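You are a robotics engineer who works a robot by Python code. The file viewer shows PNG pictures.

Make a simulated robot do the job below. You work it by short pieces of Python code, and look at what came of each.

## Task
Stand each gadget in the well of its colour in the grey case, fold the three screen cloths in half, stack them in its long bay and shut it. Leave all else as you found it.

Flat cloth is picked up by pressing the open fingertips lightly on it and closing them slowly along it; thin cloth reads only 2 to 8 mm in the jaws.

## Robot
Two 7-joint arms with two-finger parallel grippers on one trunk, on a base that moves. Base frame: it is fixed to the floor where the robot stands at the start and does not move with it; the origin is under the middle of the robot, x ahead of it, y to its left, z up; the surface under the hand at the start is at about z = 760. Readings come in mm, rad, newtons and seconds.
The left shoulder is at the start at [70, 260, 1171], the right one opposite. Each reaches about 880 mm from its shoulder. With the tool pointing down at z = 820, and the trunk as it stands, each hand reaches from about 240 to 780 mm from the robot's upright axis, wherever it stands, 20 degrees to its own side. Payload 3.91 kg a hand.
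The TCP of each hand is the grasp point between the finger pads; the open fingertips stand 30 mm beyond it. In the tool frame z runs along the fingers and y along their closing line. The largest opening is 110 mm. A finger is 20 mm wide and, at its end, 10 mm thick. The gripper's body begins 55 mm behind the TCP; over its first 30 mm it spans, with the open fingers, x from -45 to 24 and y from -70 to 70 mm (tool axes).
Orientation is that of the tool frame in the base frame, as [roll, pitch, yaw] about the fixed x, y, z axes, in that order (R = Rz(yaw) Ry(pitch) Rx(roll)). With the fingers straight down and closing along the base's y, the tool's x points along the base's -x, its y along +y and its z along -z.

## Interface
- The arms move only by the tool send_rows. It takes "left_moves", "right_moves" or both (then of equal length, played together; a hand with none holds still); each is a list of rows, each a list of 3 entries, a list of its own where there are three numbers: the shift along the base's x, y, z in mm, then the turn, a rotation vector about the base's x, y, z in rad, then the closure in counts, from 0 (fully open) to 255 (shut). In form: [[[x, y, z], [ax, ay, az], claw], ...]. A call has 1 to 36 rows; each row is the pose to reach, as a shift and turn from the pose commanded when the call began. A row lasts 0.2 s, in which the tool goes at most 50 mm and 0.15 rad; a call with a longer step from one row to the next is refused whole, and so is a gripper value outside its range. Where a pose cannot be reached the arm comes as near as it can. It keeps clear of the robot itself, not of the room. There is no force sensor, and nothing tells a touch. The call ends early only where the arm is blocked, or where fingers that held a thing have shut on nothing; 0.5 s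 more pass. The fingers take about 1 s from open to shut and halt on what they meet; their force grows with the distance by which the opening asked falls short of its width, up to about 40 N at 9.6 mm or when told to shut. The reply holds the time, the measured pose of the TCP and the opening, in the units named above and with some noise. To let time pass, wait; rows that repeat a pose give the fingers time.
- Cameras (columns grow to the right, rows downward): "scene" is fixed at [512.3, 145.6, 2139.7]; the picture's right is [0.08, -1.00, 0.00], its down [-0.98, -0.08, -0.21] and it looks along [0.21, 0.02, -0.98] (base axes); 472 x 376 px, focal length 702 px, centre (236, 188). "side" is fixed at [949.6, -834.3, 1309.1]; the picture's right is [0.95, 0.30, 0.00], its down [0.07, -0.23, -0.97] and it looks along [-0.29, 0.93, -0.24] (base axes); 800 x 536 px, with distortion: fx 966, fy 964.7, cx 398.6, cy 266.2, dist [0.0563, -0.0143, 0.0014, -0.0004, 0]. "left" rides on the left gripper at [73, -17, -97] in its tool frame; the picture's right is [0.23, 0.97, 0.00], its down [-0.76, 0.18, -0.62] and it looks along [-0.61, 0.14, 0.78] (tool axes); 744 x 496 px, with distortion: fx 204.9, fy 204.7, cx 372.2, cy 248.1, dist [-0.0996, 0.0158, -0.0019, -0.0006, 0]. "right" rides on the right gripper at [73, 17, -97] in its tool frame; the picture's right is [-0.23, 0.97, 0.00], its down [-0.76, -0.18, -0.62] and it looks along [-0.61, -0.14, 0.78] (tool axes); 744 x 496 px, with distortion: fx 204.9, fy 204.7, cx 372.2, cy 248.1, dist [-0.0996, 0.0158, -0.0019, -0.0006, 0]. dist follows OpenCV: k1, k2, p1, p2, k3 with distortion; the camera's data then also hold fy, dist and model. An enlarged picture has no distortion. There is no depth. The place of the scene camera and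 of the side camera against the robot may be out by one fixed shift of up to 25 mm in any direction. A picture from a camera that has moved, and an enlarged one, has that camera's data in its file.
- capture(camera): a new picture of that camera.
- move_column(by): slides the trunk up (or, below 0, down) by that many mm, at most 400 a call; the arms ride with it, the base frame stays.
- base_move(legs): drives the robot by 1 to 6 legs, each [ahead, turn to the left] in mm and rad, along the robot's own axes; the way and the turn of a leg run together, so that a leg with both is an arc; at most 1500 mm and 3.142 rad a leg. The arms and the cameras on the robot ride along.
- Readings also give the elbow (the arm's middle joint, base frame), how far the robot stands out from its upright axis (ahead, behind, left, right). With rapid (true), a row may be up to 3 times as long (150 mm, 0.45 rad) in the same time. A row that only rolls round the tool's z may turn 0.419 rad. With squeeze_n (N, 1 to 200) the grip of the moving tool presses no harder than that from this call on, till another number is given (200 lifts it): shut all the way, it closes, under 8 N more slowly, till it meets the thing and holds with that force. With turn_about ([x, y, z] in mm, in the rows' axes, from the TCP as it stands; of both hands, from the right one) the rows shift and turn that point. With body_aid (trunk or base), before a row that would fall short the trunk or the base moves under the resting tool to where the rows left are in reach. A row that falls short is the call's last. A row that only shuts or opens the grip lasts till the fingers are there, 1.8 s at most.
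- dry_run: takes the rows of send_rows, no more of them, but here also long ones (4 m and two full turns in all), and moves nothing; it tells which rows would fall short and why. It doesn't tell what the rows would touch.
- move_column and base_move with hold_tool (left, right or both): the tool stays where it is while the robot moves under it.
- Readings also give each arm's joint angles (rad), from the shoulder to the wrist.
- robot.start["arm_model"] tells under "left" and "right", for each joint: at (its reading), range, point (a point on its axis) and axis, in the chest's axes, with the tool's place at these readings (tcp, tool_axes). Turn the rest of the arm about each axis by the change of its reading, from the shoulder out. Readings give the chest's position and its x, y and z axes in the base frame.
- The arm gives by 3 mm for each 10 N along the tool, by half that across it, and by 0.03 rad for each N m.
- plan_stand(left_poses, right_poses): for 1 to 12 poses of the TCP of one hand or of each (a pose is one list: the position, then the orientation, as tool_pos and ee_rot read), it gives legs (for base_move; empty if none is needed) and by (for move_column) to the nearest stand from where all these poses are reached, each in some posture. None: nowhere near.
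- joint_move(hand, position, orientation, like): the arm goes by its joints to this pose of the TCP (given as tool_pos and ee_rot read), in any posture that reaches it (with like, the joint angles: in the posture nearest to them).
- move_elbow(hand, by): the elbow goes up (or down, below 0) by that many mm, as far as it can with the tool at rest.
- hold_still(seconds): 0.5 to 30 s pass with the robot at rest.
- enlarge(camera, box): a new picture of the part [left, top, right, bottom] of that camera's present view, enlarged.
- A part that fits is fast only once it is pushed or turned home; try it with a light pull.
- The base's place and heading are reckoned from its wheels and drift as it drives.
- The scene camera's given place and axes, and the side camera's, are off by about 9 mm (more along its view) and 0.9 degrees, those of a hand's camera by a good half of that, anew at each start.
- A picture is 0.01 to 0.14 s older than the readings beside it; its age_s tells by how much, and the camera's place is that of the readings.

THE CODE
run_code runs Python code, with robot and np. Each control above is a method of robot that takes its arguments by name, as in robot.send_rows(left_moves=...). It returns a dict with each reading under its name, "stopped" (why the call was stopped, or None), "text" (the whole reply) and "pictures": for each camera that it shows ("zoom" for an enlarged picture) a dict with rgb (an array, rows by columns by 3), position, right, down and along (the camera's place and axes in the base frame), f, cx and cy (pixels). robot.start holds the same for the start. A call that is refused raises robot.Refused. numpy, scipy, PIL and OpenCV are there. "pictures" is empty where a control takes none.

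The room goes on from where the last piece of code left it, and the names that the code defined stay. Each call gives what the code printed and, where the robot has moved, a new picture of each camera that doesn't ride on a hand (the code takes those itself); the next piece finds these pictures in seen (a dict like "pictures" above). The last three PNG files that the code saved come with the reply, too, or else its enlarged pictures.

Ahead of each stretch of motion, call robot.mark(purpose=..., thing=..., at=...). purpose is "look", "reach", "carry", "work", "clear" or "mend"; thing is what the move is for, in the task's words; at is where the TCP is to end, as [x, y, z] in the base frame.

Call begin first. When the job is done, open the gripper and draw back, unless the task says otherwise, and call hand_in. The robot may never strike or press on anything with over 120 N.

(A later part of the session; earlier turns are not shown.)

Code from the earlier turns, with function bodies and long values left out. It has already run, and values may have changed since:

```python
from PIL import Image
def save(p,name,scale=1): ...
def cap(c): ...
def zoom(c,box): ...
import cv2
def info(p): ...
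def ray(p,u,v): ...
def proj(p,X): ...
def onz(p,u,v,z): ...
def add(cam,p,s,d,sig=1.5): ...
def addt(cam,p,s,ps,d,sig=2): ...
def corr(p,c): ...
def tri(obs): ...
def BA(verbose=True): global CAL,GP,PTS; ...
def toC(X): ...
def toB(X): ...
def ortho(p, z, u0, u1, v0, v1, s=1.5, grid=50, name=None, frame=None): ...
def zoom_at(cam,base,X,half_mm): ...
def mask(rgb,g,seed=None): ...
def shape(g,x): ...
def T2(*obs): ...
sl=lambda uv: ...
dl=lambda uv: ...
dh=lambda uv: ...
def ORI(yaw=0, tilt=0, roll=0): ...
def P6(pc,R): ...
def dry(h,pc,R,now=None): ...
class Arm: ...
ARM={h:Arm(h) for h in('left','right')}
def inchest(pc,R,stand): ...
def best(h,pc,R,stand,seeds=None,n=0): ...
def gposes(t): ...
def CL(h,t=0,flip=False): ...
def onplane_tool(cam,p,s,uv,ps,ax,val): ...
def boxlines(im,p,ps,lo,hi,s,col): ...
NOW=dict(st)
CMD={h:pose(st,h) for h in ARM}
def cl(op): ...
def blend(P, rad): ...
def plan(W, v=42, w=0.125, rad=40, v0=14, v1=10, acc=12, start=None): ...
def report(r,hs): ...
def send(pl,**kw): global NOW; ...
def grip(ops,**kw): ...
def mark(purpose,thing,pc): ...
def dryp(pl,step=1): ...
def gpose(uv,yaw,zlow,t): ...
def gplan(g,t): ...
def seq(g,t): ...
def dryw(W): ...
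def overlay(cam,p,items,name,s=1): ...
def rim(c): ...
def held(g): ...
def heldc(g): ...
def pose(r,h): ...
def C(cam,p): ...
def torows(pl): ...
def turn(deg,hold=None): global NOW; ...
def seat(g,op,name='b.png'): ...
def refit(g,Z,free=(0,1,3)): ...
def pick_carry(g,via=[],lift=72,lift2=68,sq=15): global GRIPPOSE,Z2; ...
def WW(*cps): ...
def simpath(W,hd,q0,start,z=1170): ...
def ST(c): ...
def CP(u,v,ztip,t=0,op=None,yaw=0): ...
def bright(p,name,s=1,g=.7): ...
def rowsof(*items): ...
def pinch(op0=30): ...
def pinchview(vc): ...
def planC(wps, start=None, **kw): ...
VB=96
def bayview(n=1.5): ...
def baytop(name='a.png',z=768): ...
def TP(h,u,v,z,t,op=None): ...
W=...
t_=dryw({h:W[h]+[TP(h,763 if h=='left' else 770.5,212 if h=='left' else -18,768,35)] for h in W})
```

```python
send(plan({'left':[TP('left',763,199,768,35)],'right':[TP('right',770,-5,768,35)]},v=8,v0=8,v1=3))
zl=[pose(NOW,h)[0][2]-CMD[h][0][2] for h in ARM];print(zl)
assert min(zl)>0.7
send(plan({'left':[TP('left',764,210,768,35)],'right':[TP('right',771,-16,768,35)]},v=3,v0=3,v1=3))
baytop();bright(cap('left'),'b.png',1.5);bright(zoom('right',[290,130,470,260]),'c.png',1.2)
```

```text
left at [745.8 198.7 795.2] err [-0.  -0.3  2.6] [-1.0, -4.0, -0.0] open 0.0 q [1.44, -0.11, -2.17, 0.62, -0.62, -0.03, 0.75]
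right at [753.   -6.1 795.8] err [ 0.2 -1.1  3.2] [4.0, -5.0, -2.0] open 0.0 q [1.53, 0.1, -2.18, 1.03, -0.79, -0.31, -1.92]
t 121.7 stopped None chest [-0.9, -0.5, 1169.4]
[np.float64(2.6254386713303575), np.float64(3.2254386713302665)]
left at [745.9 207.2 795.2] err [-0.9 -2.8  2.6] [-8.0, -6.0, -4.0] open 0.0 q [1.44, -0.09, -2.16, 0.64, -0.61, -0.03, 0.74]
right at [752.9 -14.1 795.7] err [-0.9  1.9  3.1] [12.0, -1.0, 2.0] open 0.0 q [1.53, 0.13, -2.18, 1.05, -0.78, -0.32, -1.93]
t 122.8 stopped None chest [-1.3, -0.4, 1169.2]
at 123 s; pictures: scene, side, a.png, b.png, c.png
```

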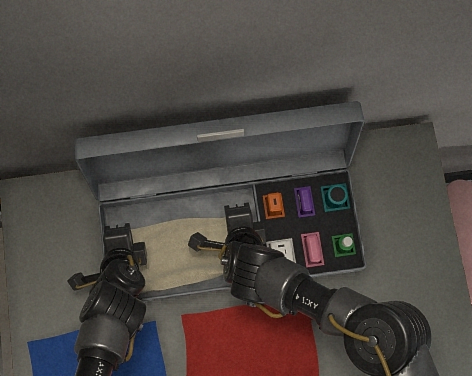

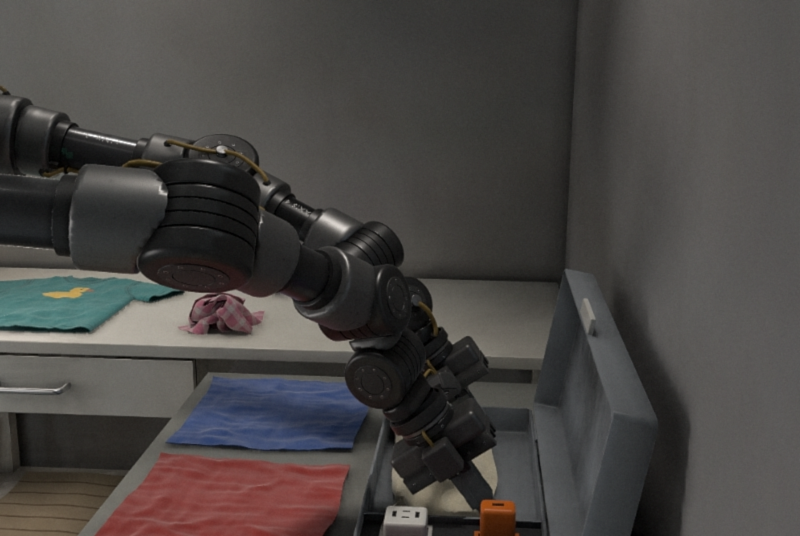

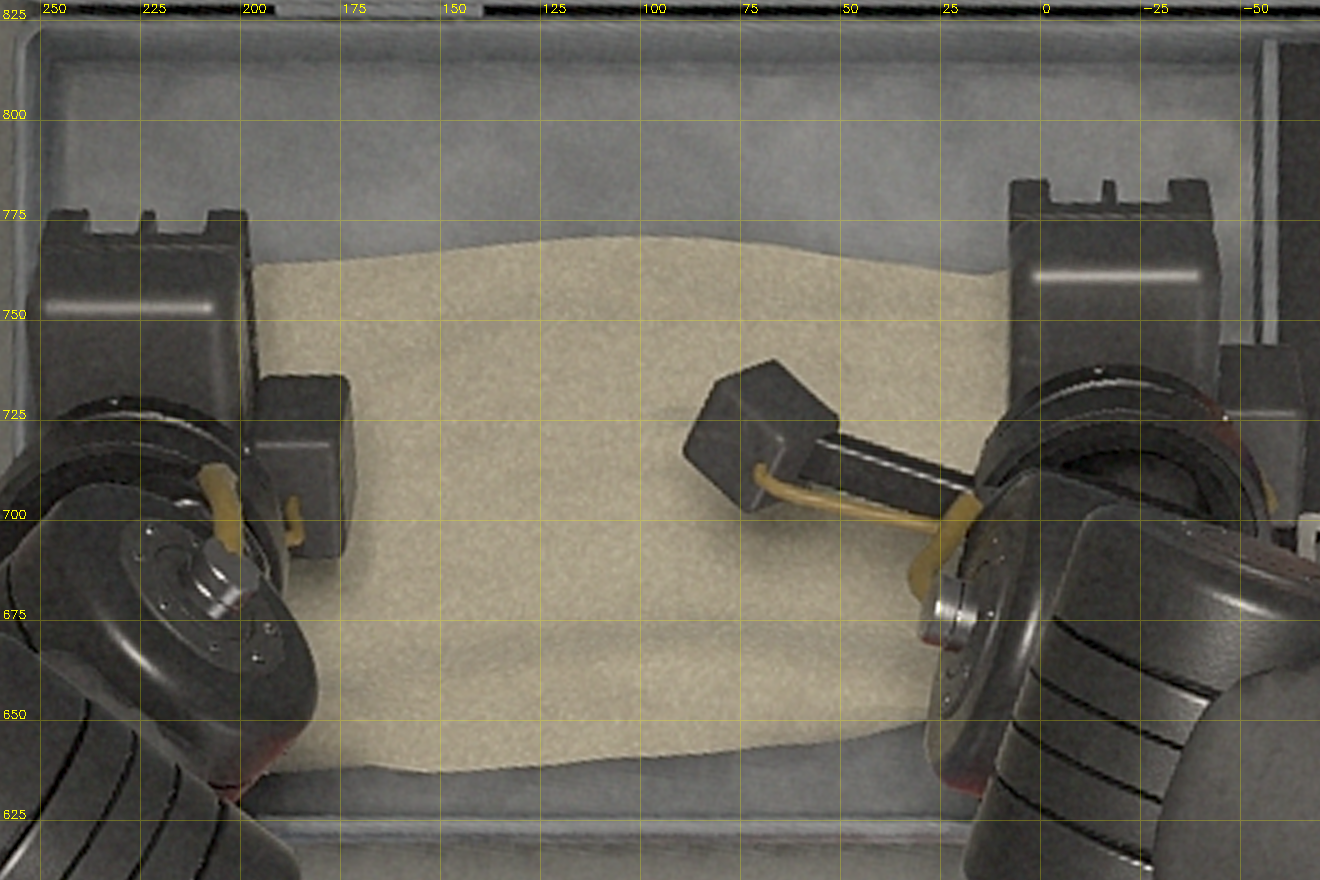

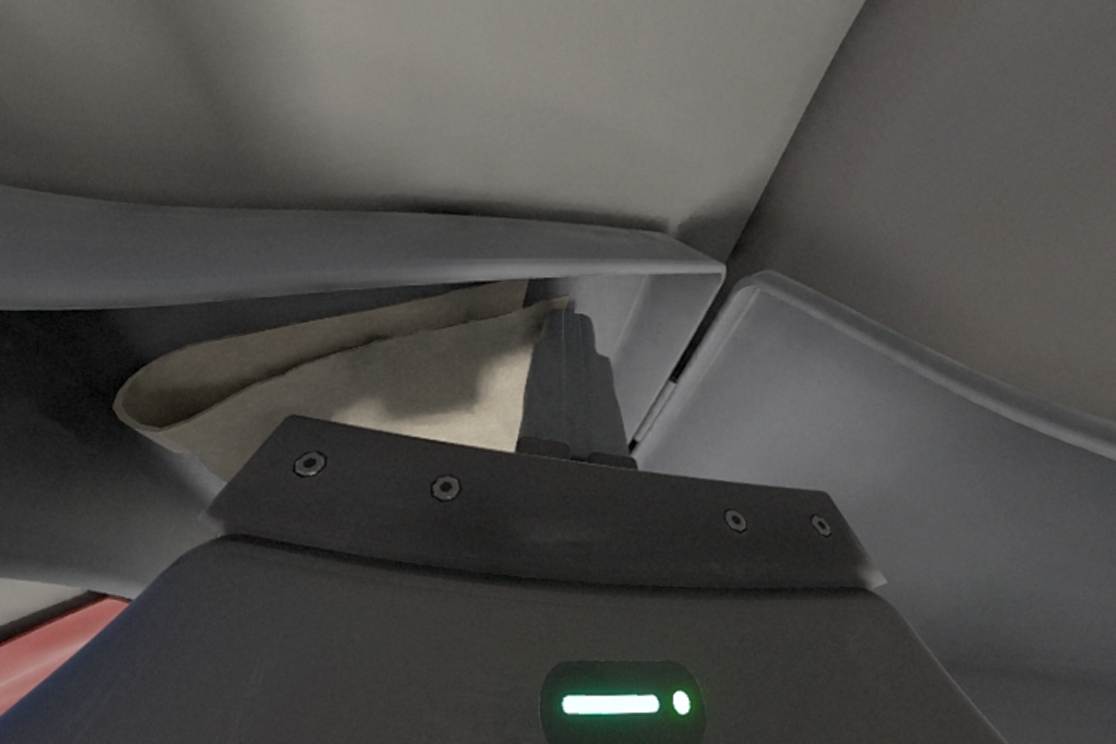

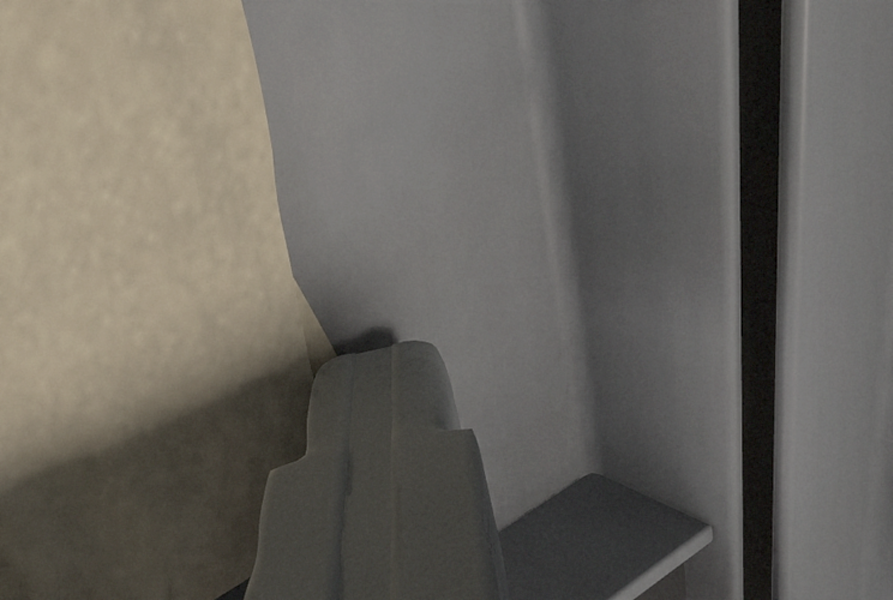

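```python
im1=ortho(C('left',zoom('left',[280,140,440,280])),766,700,800,170,260,7,grid=10)
im2=ortho(C('right',zoom('right',[250,100,470,290])),766,700,800,-55,55,7,grid=10)
Image.fromarray(np.hstack([im1,im2])).save('a.png')
bright(zoom('side',[370,400,540,536]),'b.png',1.5)
```

```text
at 123 s; pictures: a.png, b.png
```

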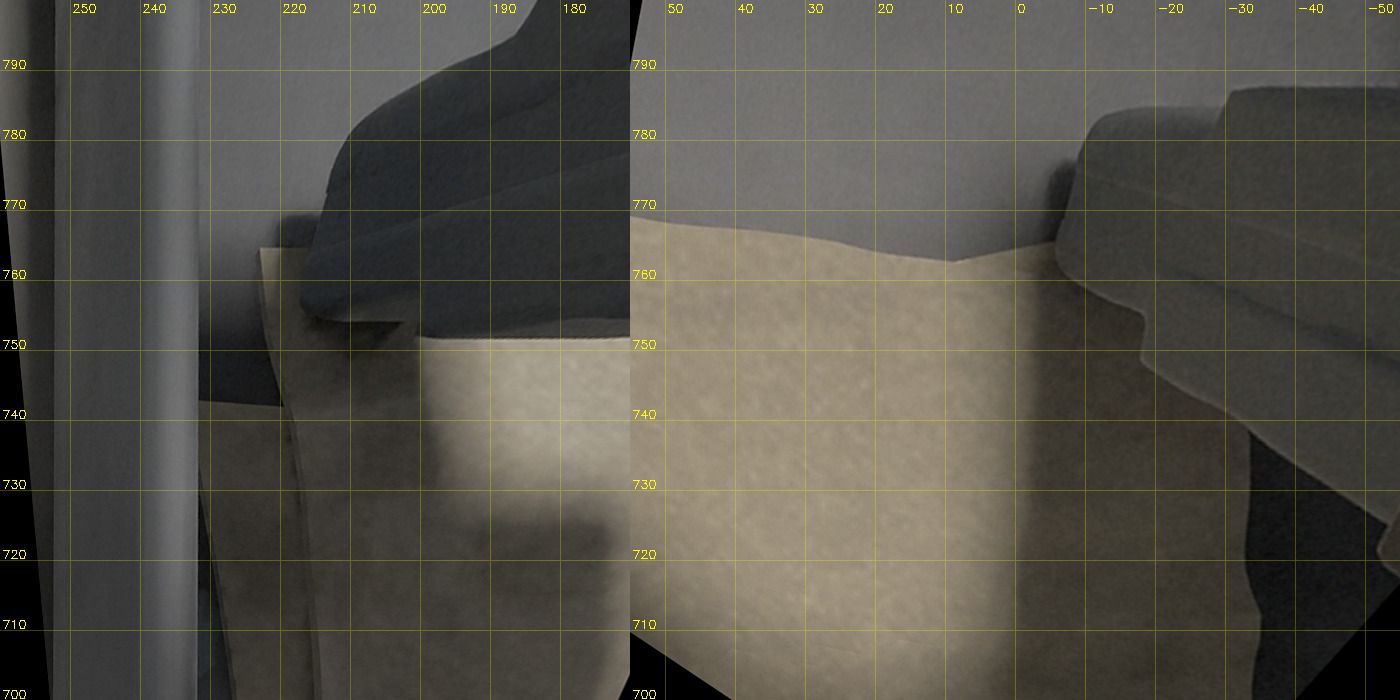

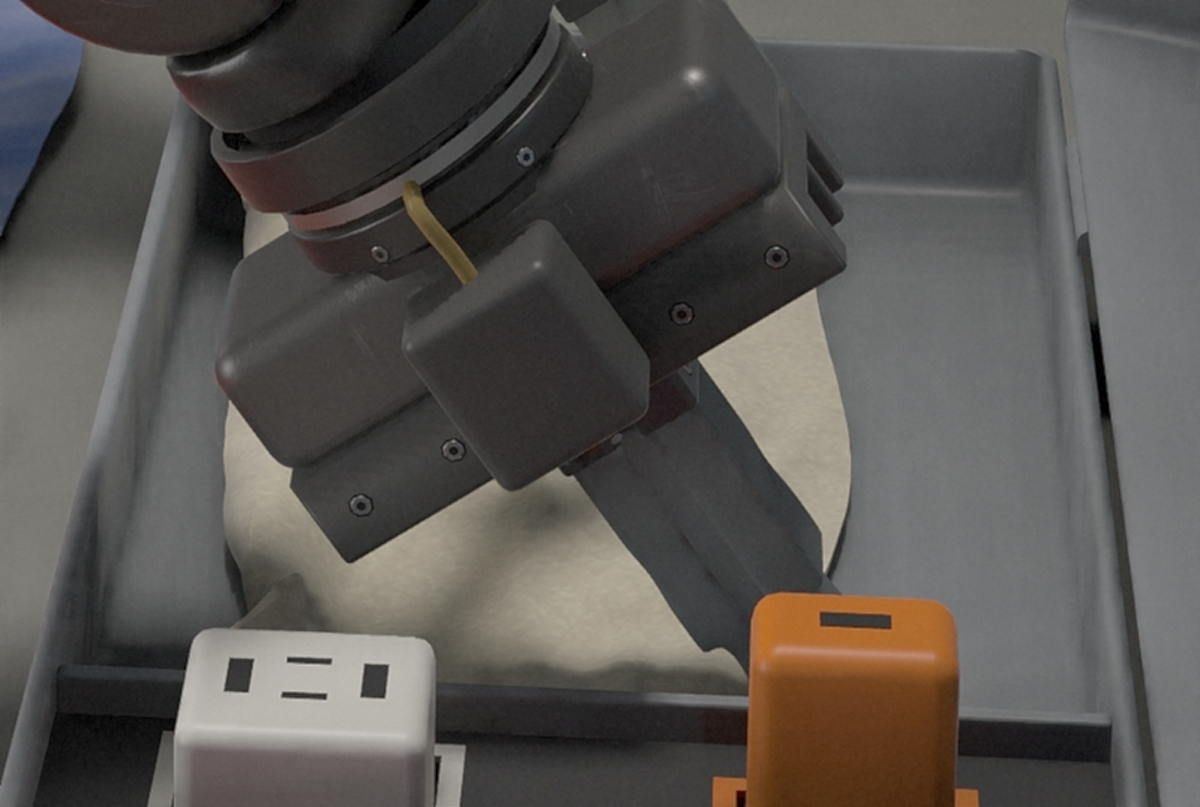

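```python
send(plan({'left':[TP('left',754,219,768.6,35)],'right':[TP('right',772,-24,769,35)]},v=3,v0=3,v1=3))
im1=ortho(C('left',zoom('left',[280,140,440,280])),766,700,800,170,260,7,grid=10)
im2=ortho(C('right',zoom('right',[250,100,470,290])),766,700,800,-55,55,7,grid=10)
Image.fromarray(np.hstack([im1,im2])).save('b.png');baytop();bright(cap('left'),'c.png',1.2)
```

```text
left at [737.2 217.7 795.3] err [ 0.4 -1.3  2.1] [-4.0, -5.0, -2.0] open 0.0 q [1.46, -0.03, -2.15, 0.75, -0.61, -0.09, 0.76]
right at [754.7 -23.8 795.7] err [-0.1  0.2  2.1] [6.0, -4.0, 2.0] open 0.0 q [1.54, 0.14, -2.19, 1.07, -0.78, -0.32, -1.93]
t 124.2 stopped None chest [-0.5, -0.3, 1169.1]
at 124 s; pictures: scene, side, b.png, a.png, c.png
```

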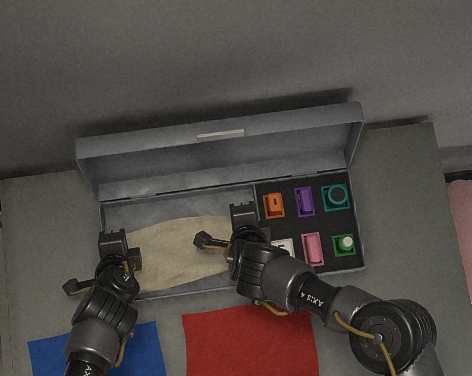

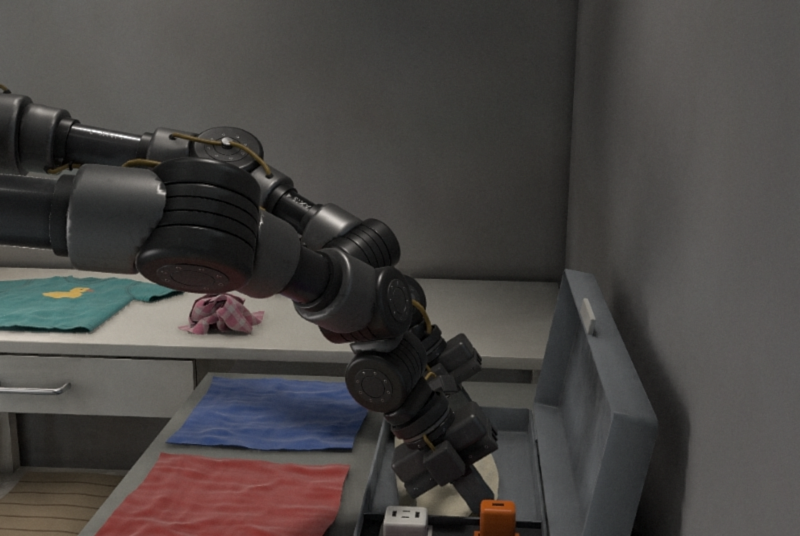

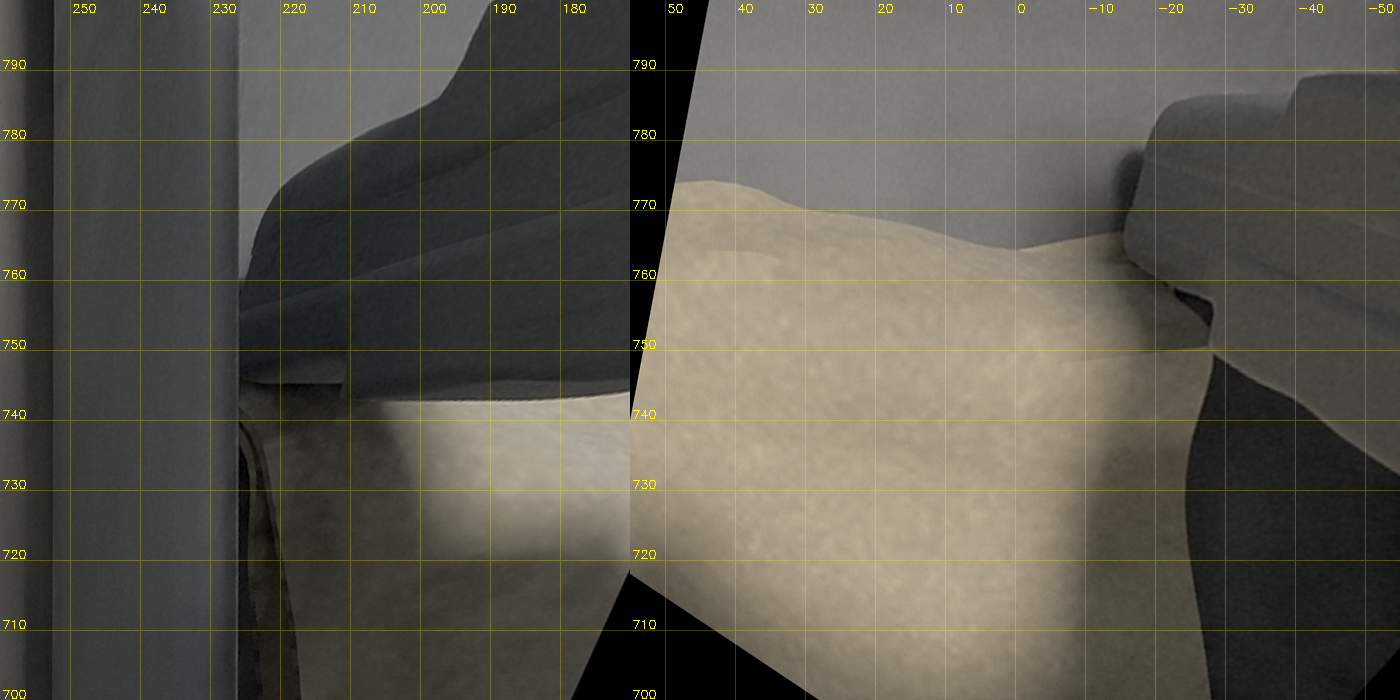

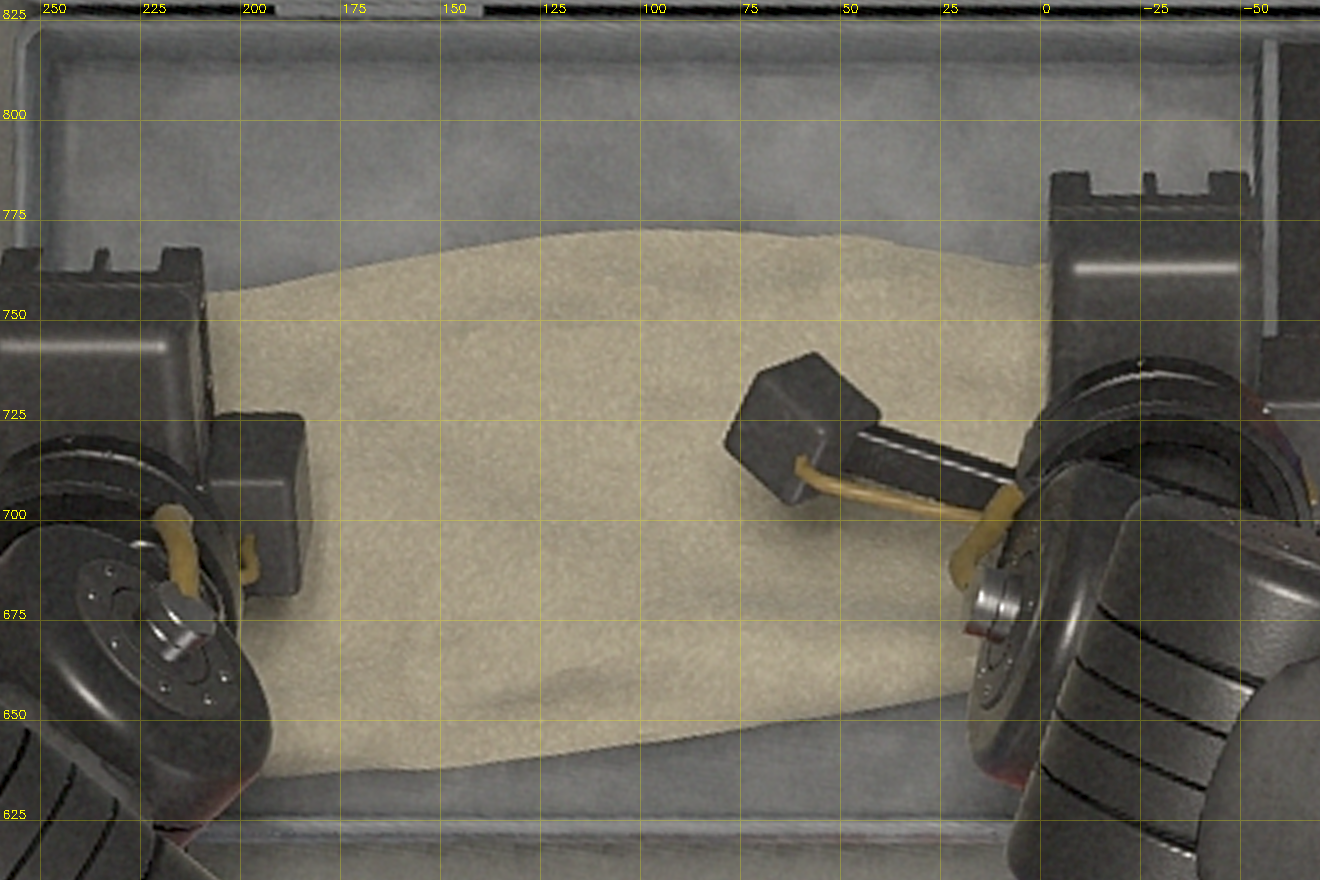

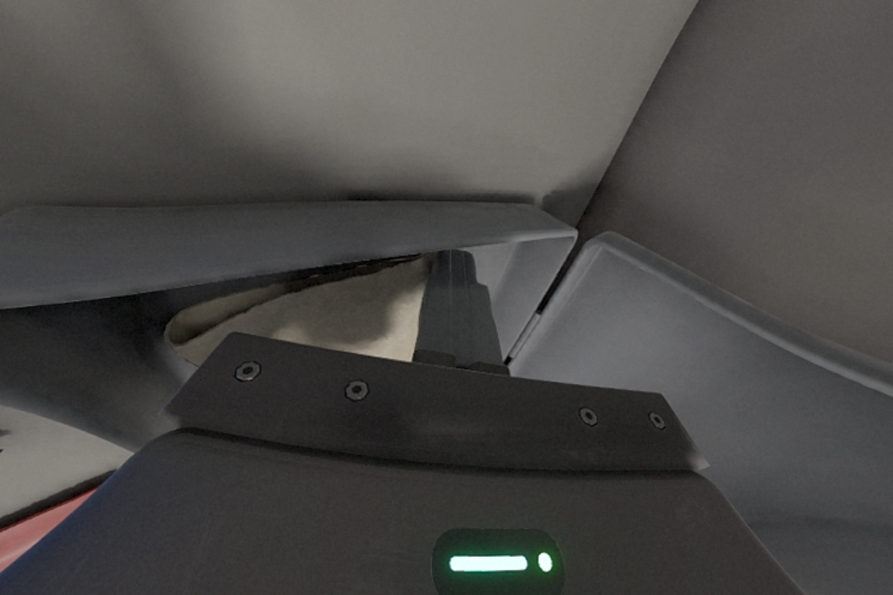

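```python
UC,VC,YC=453.5,3.5,-3.3
pre=CP(UC,VC,782,op=30,yaw=YC);up=CP(UC+15,VC+5,835,4,op=30,yaw=YC)
W={'left':[TP('left',750,215,828,33,0),up['left'],pre['left']],'right':[TP('right',768,-22,828,33,0),up['right'],pre['right']]}
# keep above the case wall until past it
mid=CP(590,50,840,16,op=18,yaw=-1.5)
for h in W: W[h].insert(1,mid[h])
pl=plan(W,rad=[35,80,35]);t_=dryp(pl);print(t_);assert 'short' not in t_
mark('reach','red screen cloth',CP(UC,VC,759,yaw=YC)['left'][0])
send(pl)
baytop('b.png');bright(zoom('side',[370,400,540,536]),'c.png',1.3)
def tabview(vc,name='a.png'):
    L7=cap('left');R7=cap('right')
    im=[ortho(C(c,p),762,290,620,vc-165,vc+165,2.2,grid=25) for c,p in(('left',L7),('right',R7))];Image.fromarray(np.hstack(im)).save(name)
tabview(VC)
```

```text
every row is in reach
left at [458.8  90.7 812.5] err [ 0.2 -0.6  0.5] [0.0, -0.0, -1.0] open 30.2 q [1.57, -0.04, -1.92, 1.58, -1.22, -0.0, 1.36]
right at [448.5 -84.8 811.4] err [ 0.  -0.5 -0.6] [-2.0, 0.0, -2.0] open 30.1 q [1.61, 0.41, -2.02, 2.07, -1.18, -0.17, -1.27]
t 127.3 stopped None chest [0.4, 0.1, 1170.3]
at 127 s; pictures: scene, side, b.png, c.png, a.png
```

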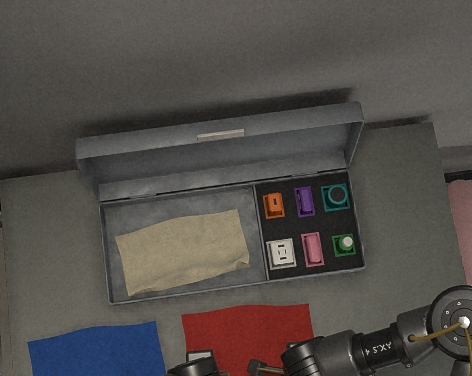

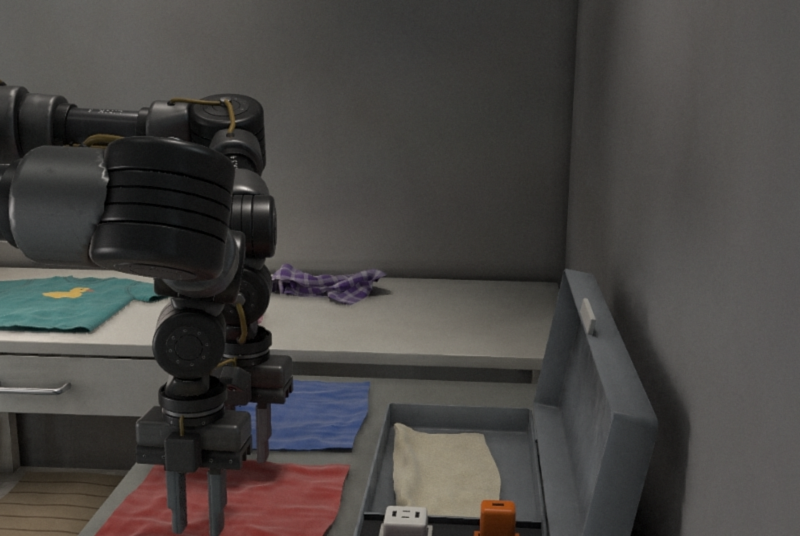

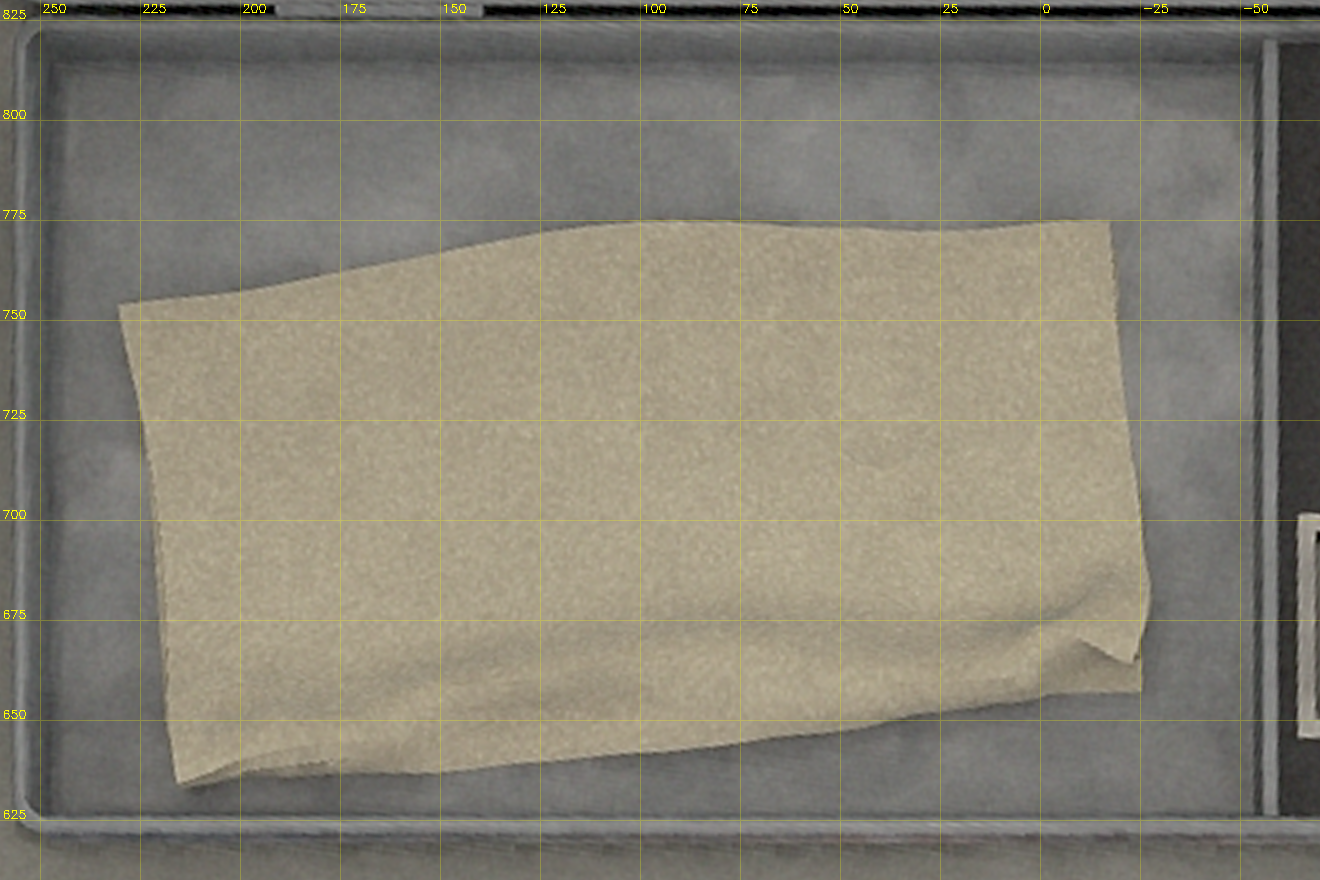

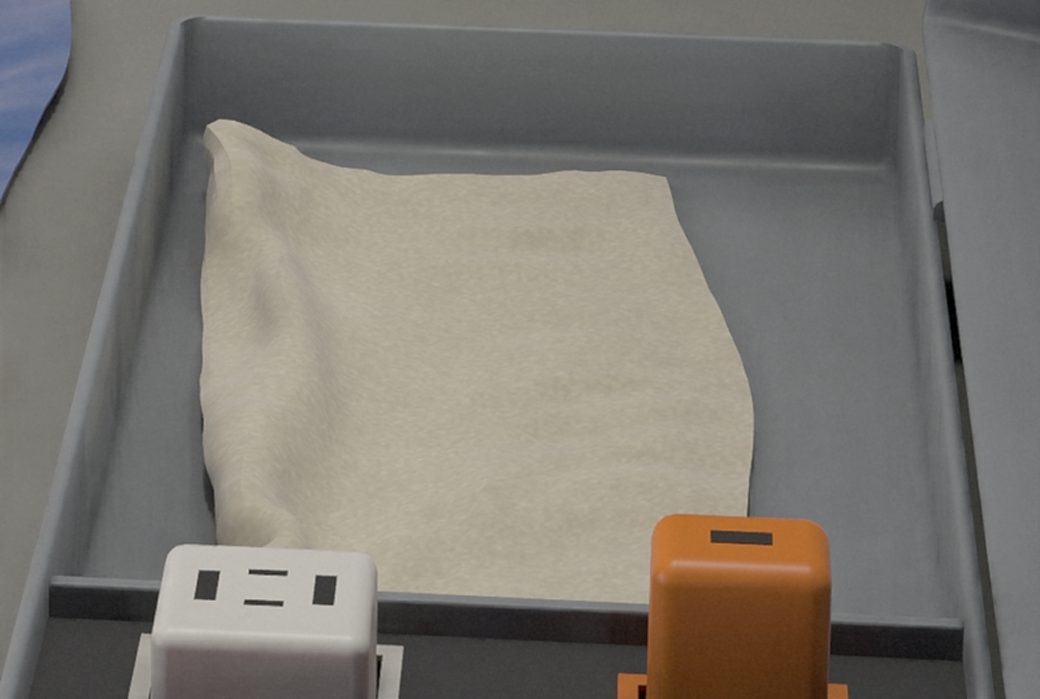

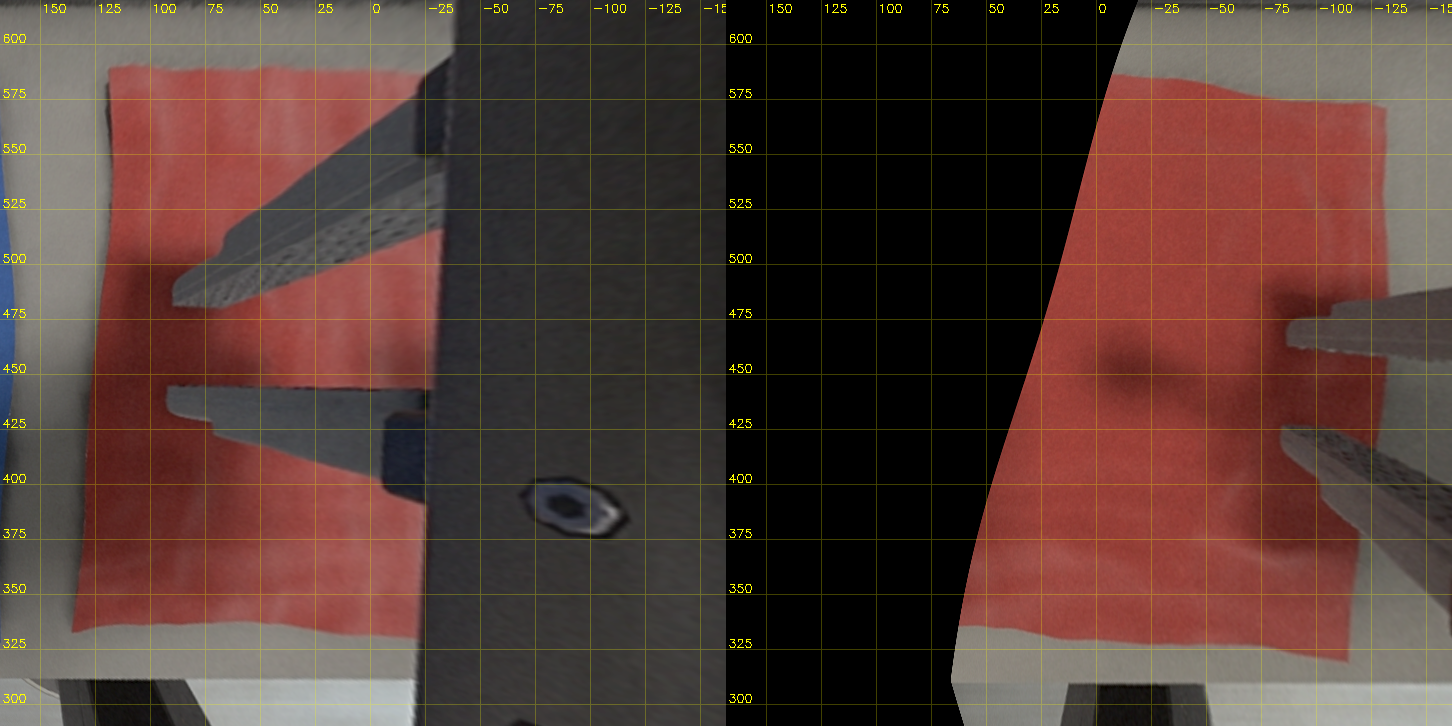

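```python
send(plan(WW(CP(453,VC,759.3,yaw=-3.5)),v=12,v0=10,v1=3))
mark('work','fold red screen cloth',CP(453,VC,759,yaw=-3.5)['left'][0])
pinch();pinchview(VC)
```

```text
left at [458.5  90.9 791.3] err [ 0.1 -0.4  2. ] [3.0, -3.0, 3.0] open 30.1 q [1.53, -0.05, -1.95, 1.54, -1.2, -0.03, 1.33]
right at [447.4 -85.4 791.4] err [-0.2 -1.1  2.1] [-3.0, -2.0, 3.0] open 30.1 q [1.57, 0.41, -2.03, 2.03, -1.16, -0.2, -1.3]
t 128.3 stopped None chest [-0.7, -0.3, 1170.5]
left at [457.9  90.4 791.2] err [-0.5 -0.9  1.9] [3.0, -6.0, -2.0] open 0.0 q [1.53, -0.05, -1.95, 1.55, -1.2, -0.04, 1.33]
right at [447.3 -84.1 791.5] err [-0.3  0.2  2.2] [2.0, -1.0, 3.0] open 1.8 q [1.57, 0.41, -2.03, 2.04, -1.16, -0.21, -1.3]
t 135.7 stopped None chest [-0.5, -0.0, 1170.3]
at 136 s; pictures: scene, side, a.png, b.png, c.png
```

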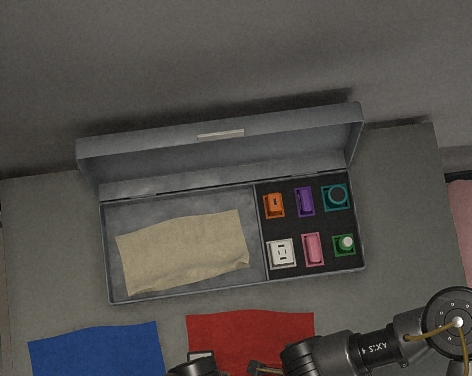

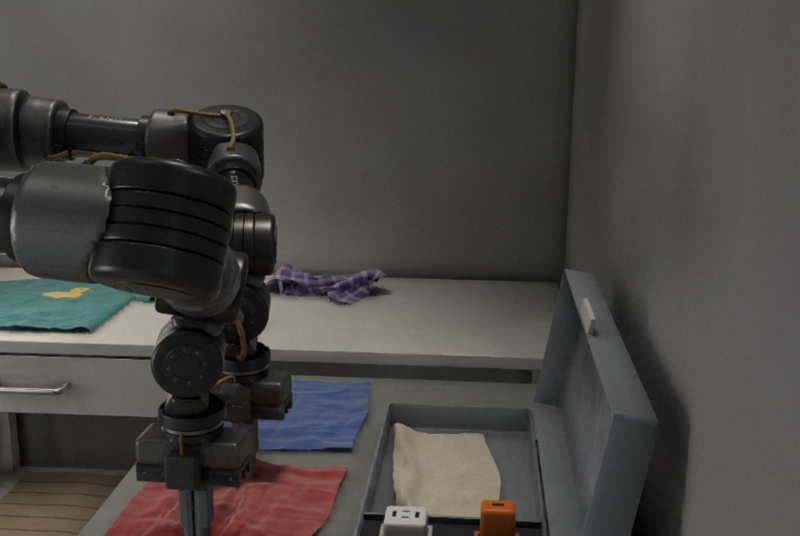

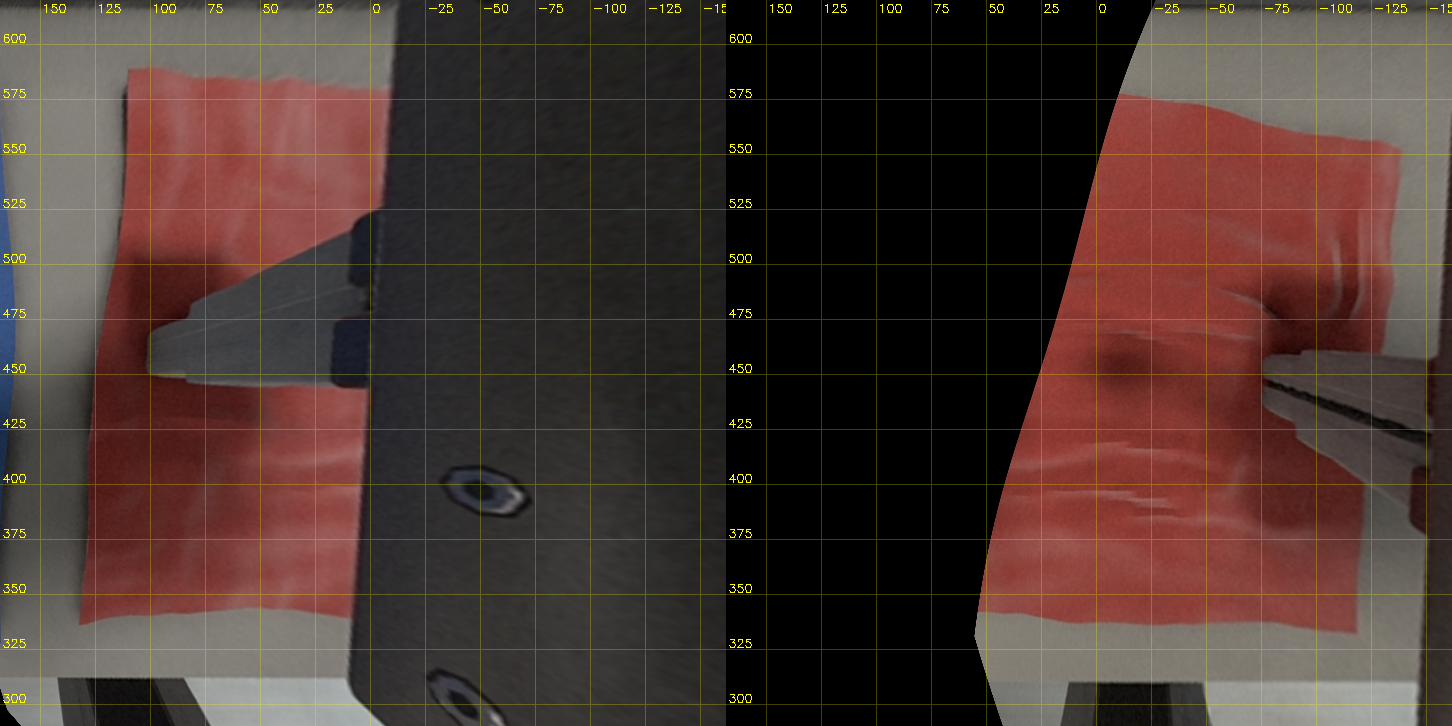

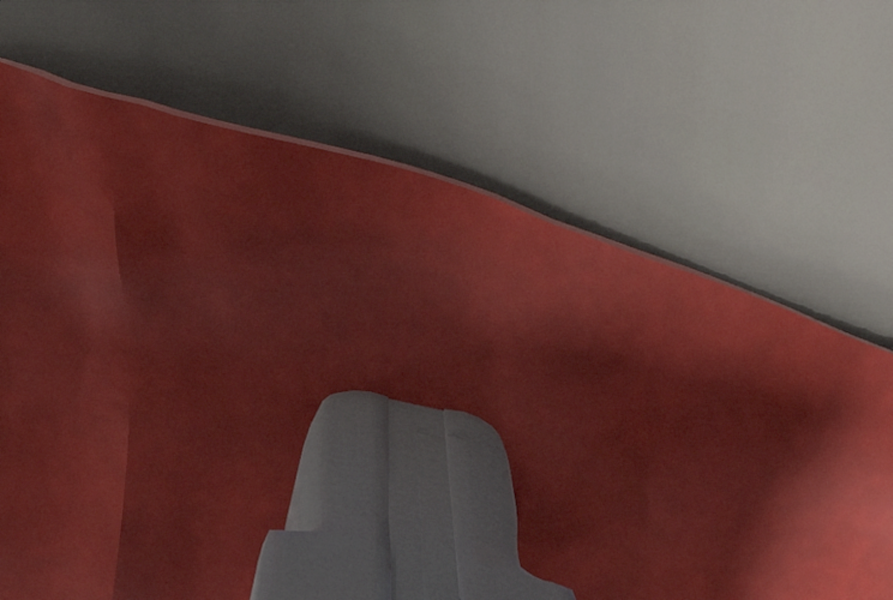

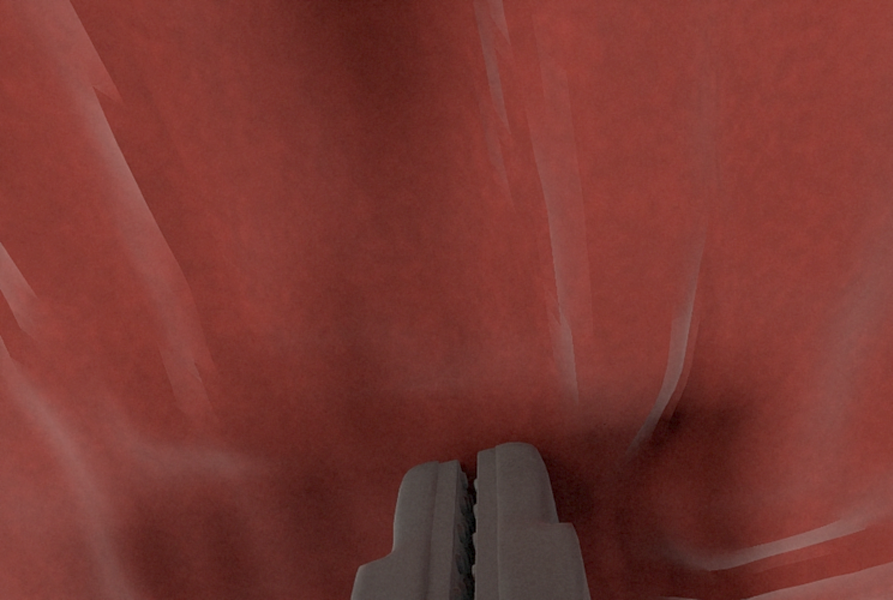

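```python
print(NOW['text'])
bright(zoom('side',[110,440,350,536]),'a.png',1.8);bright(zoom('right',[320,175,410,250]),'b.png',1.3);bright(cap('right'),'c.png',1.5)
```

```text
time_s: 135.7
left_tool_pos: [427.4, 187.5, 791.2]
left_ee_rot: [3.135, -0.002, 1.726]
left_opening: 0.0
left_joint angles: [1.532, -0.049, -1.948, 1.548, -1.197, -0.037, 1.333]
left_elbow: [320.0, 376.0, 1144.0]
right_tool_pos: [454.9, 14.8, 791.5]
right_ee_rot: [3.14, -0.002, 1.731]
right_opening: 1.8
right_joint angles: [1.566, 0.408, -2.028, 2.035, -1.155, -0.206, -1.299]
right_elbow: [548.0, -177.0, 1155.0]
left joints allow a turn about the tool's z of: [4.538, -1.745]
right joints allow a turn about the tool's z of: [4.363, -1.745]
trunk travel left (down, up): [-680.0, 260.0]
robot x, y, heading: [-0.3, -0.4, 0.418]
stands out: [530.0, 280.0, 320.0, 460.0]
chest position: [-0.5, -0.0, 1170.3]
chest axes: [[0.9129, 0.4083, 0.0005], [-0.4083, 0.9129, -0.0002], [-0.0006, 0.0, 1.0]]
at 136 s; pictures: a.png, b.png, c.png
```

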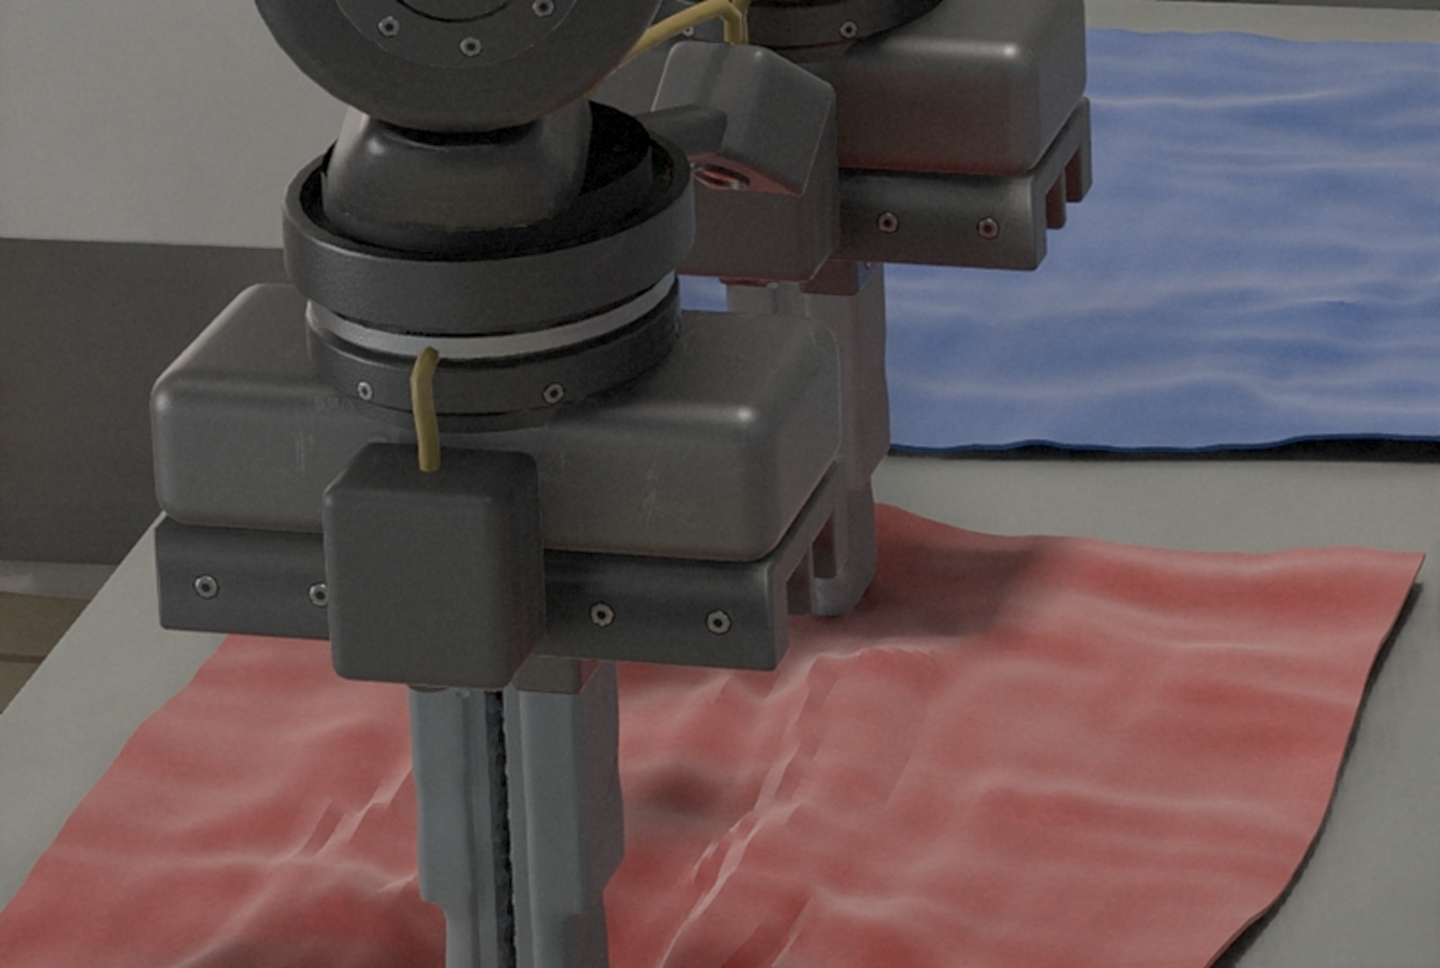

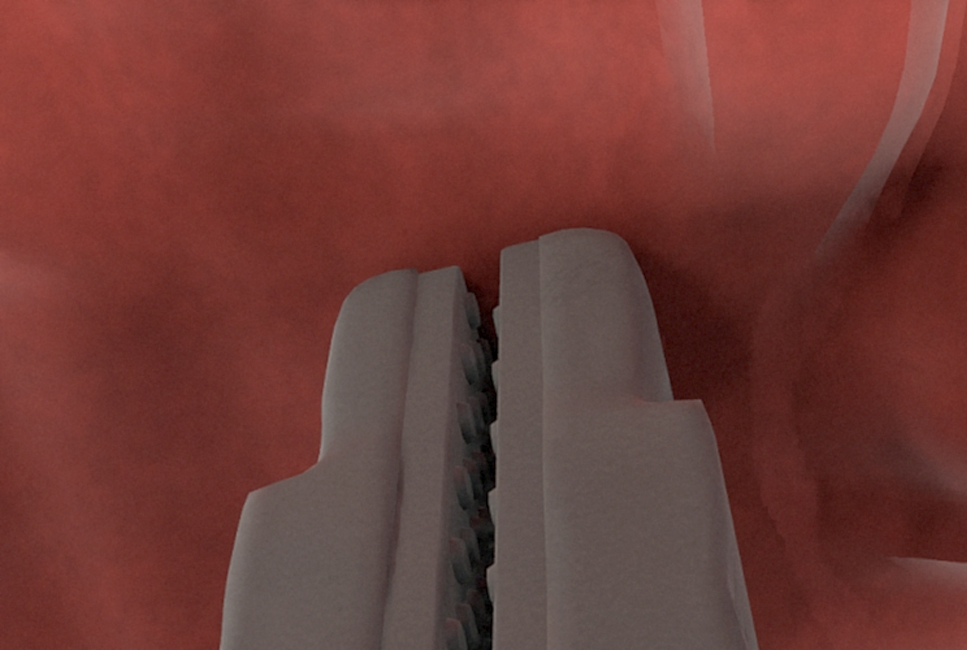

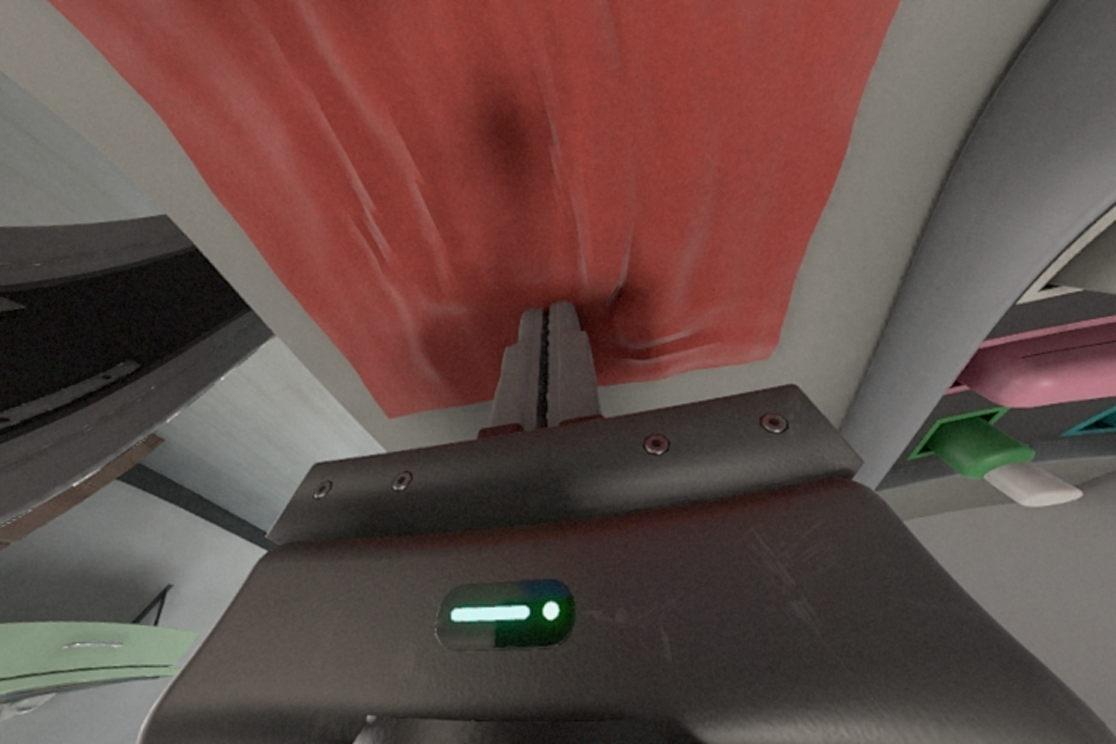

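```python
def one(h,uv,items):
    R=CMD[h][1];return {h:[(toB([uv[0],uv[1],z+30]),R,cl(o)) for z,o in items]}
mark('mend','red screen cloth',[459,92,789])
send(one('left',(459,92),[(766,0),(773,8),(773,26),(773,44),(772,44),(767,44),(762,44),(759,44)]))
send({'left':[(*CMD['left'],cl(o)) for o in (38,32,26,20,14,7,0)]})
pinchview(VC)
```

```text
left at [458.6  91.7 791.4] err [-0.4 -0.3  2.4] [3.0, -3.0, -3.0] open 43.9 q [1.54, -0.05, -1.96, 1.55, -1.18, -0.02, 1.34]
t 138.1 stopped None chest [-0.6, 0.1, 1170.0]
left at [457.8  91.8 791.3] err [-1.2 -0.2  2.3] [4.0, 0.0, -2.0] open 2.7 q [1.54, -0.05, -1.96, 1.55, -1.18, -0.02, 1.34]
t 145.7 stopped None chest [-0.9, 0.1, 1169.9]
at 146 s; pictures: scene, side, a.png, b.png, c.png
```

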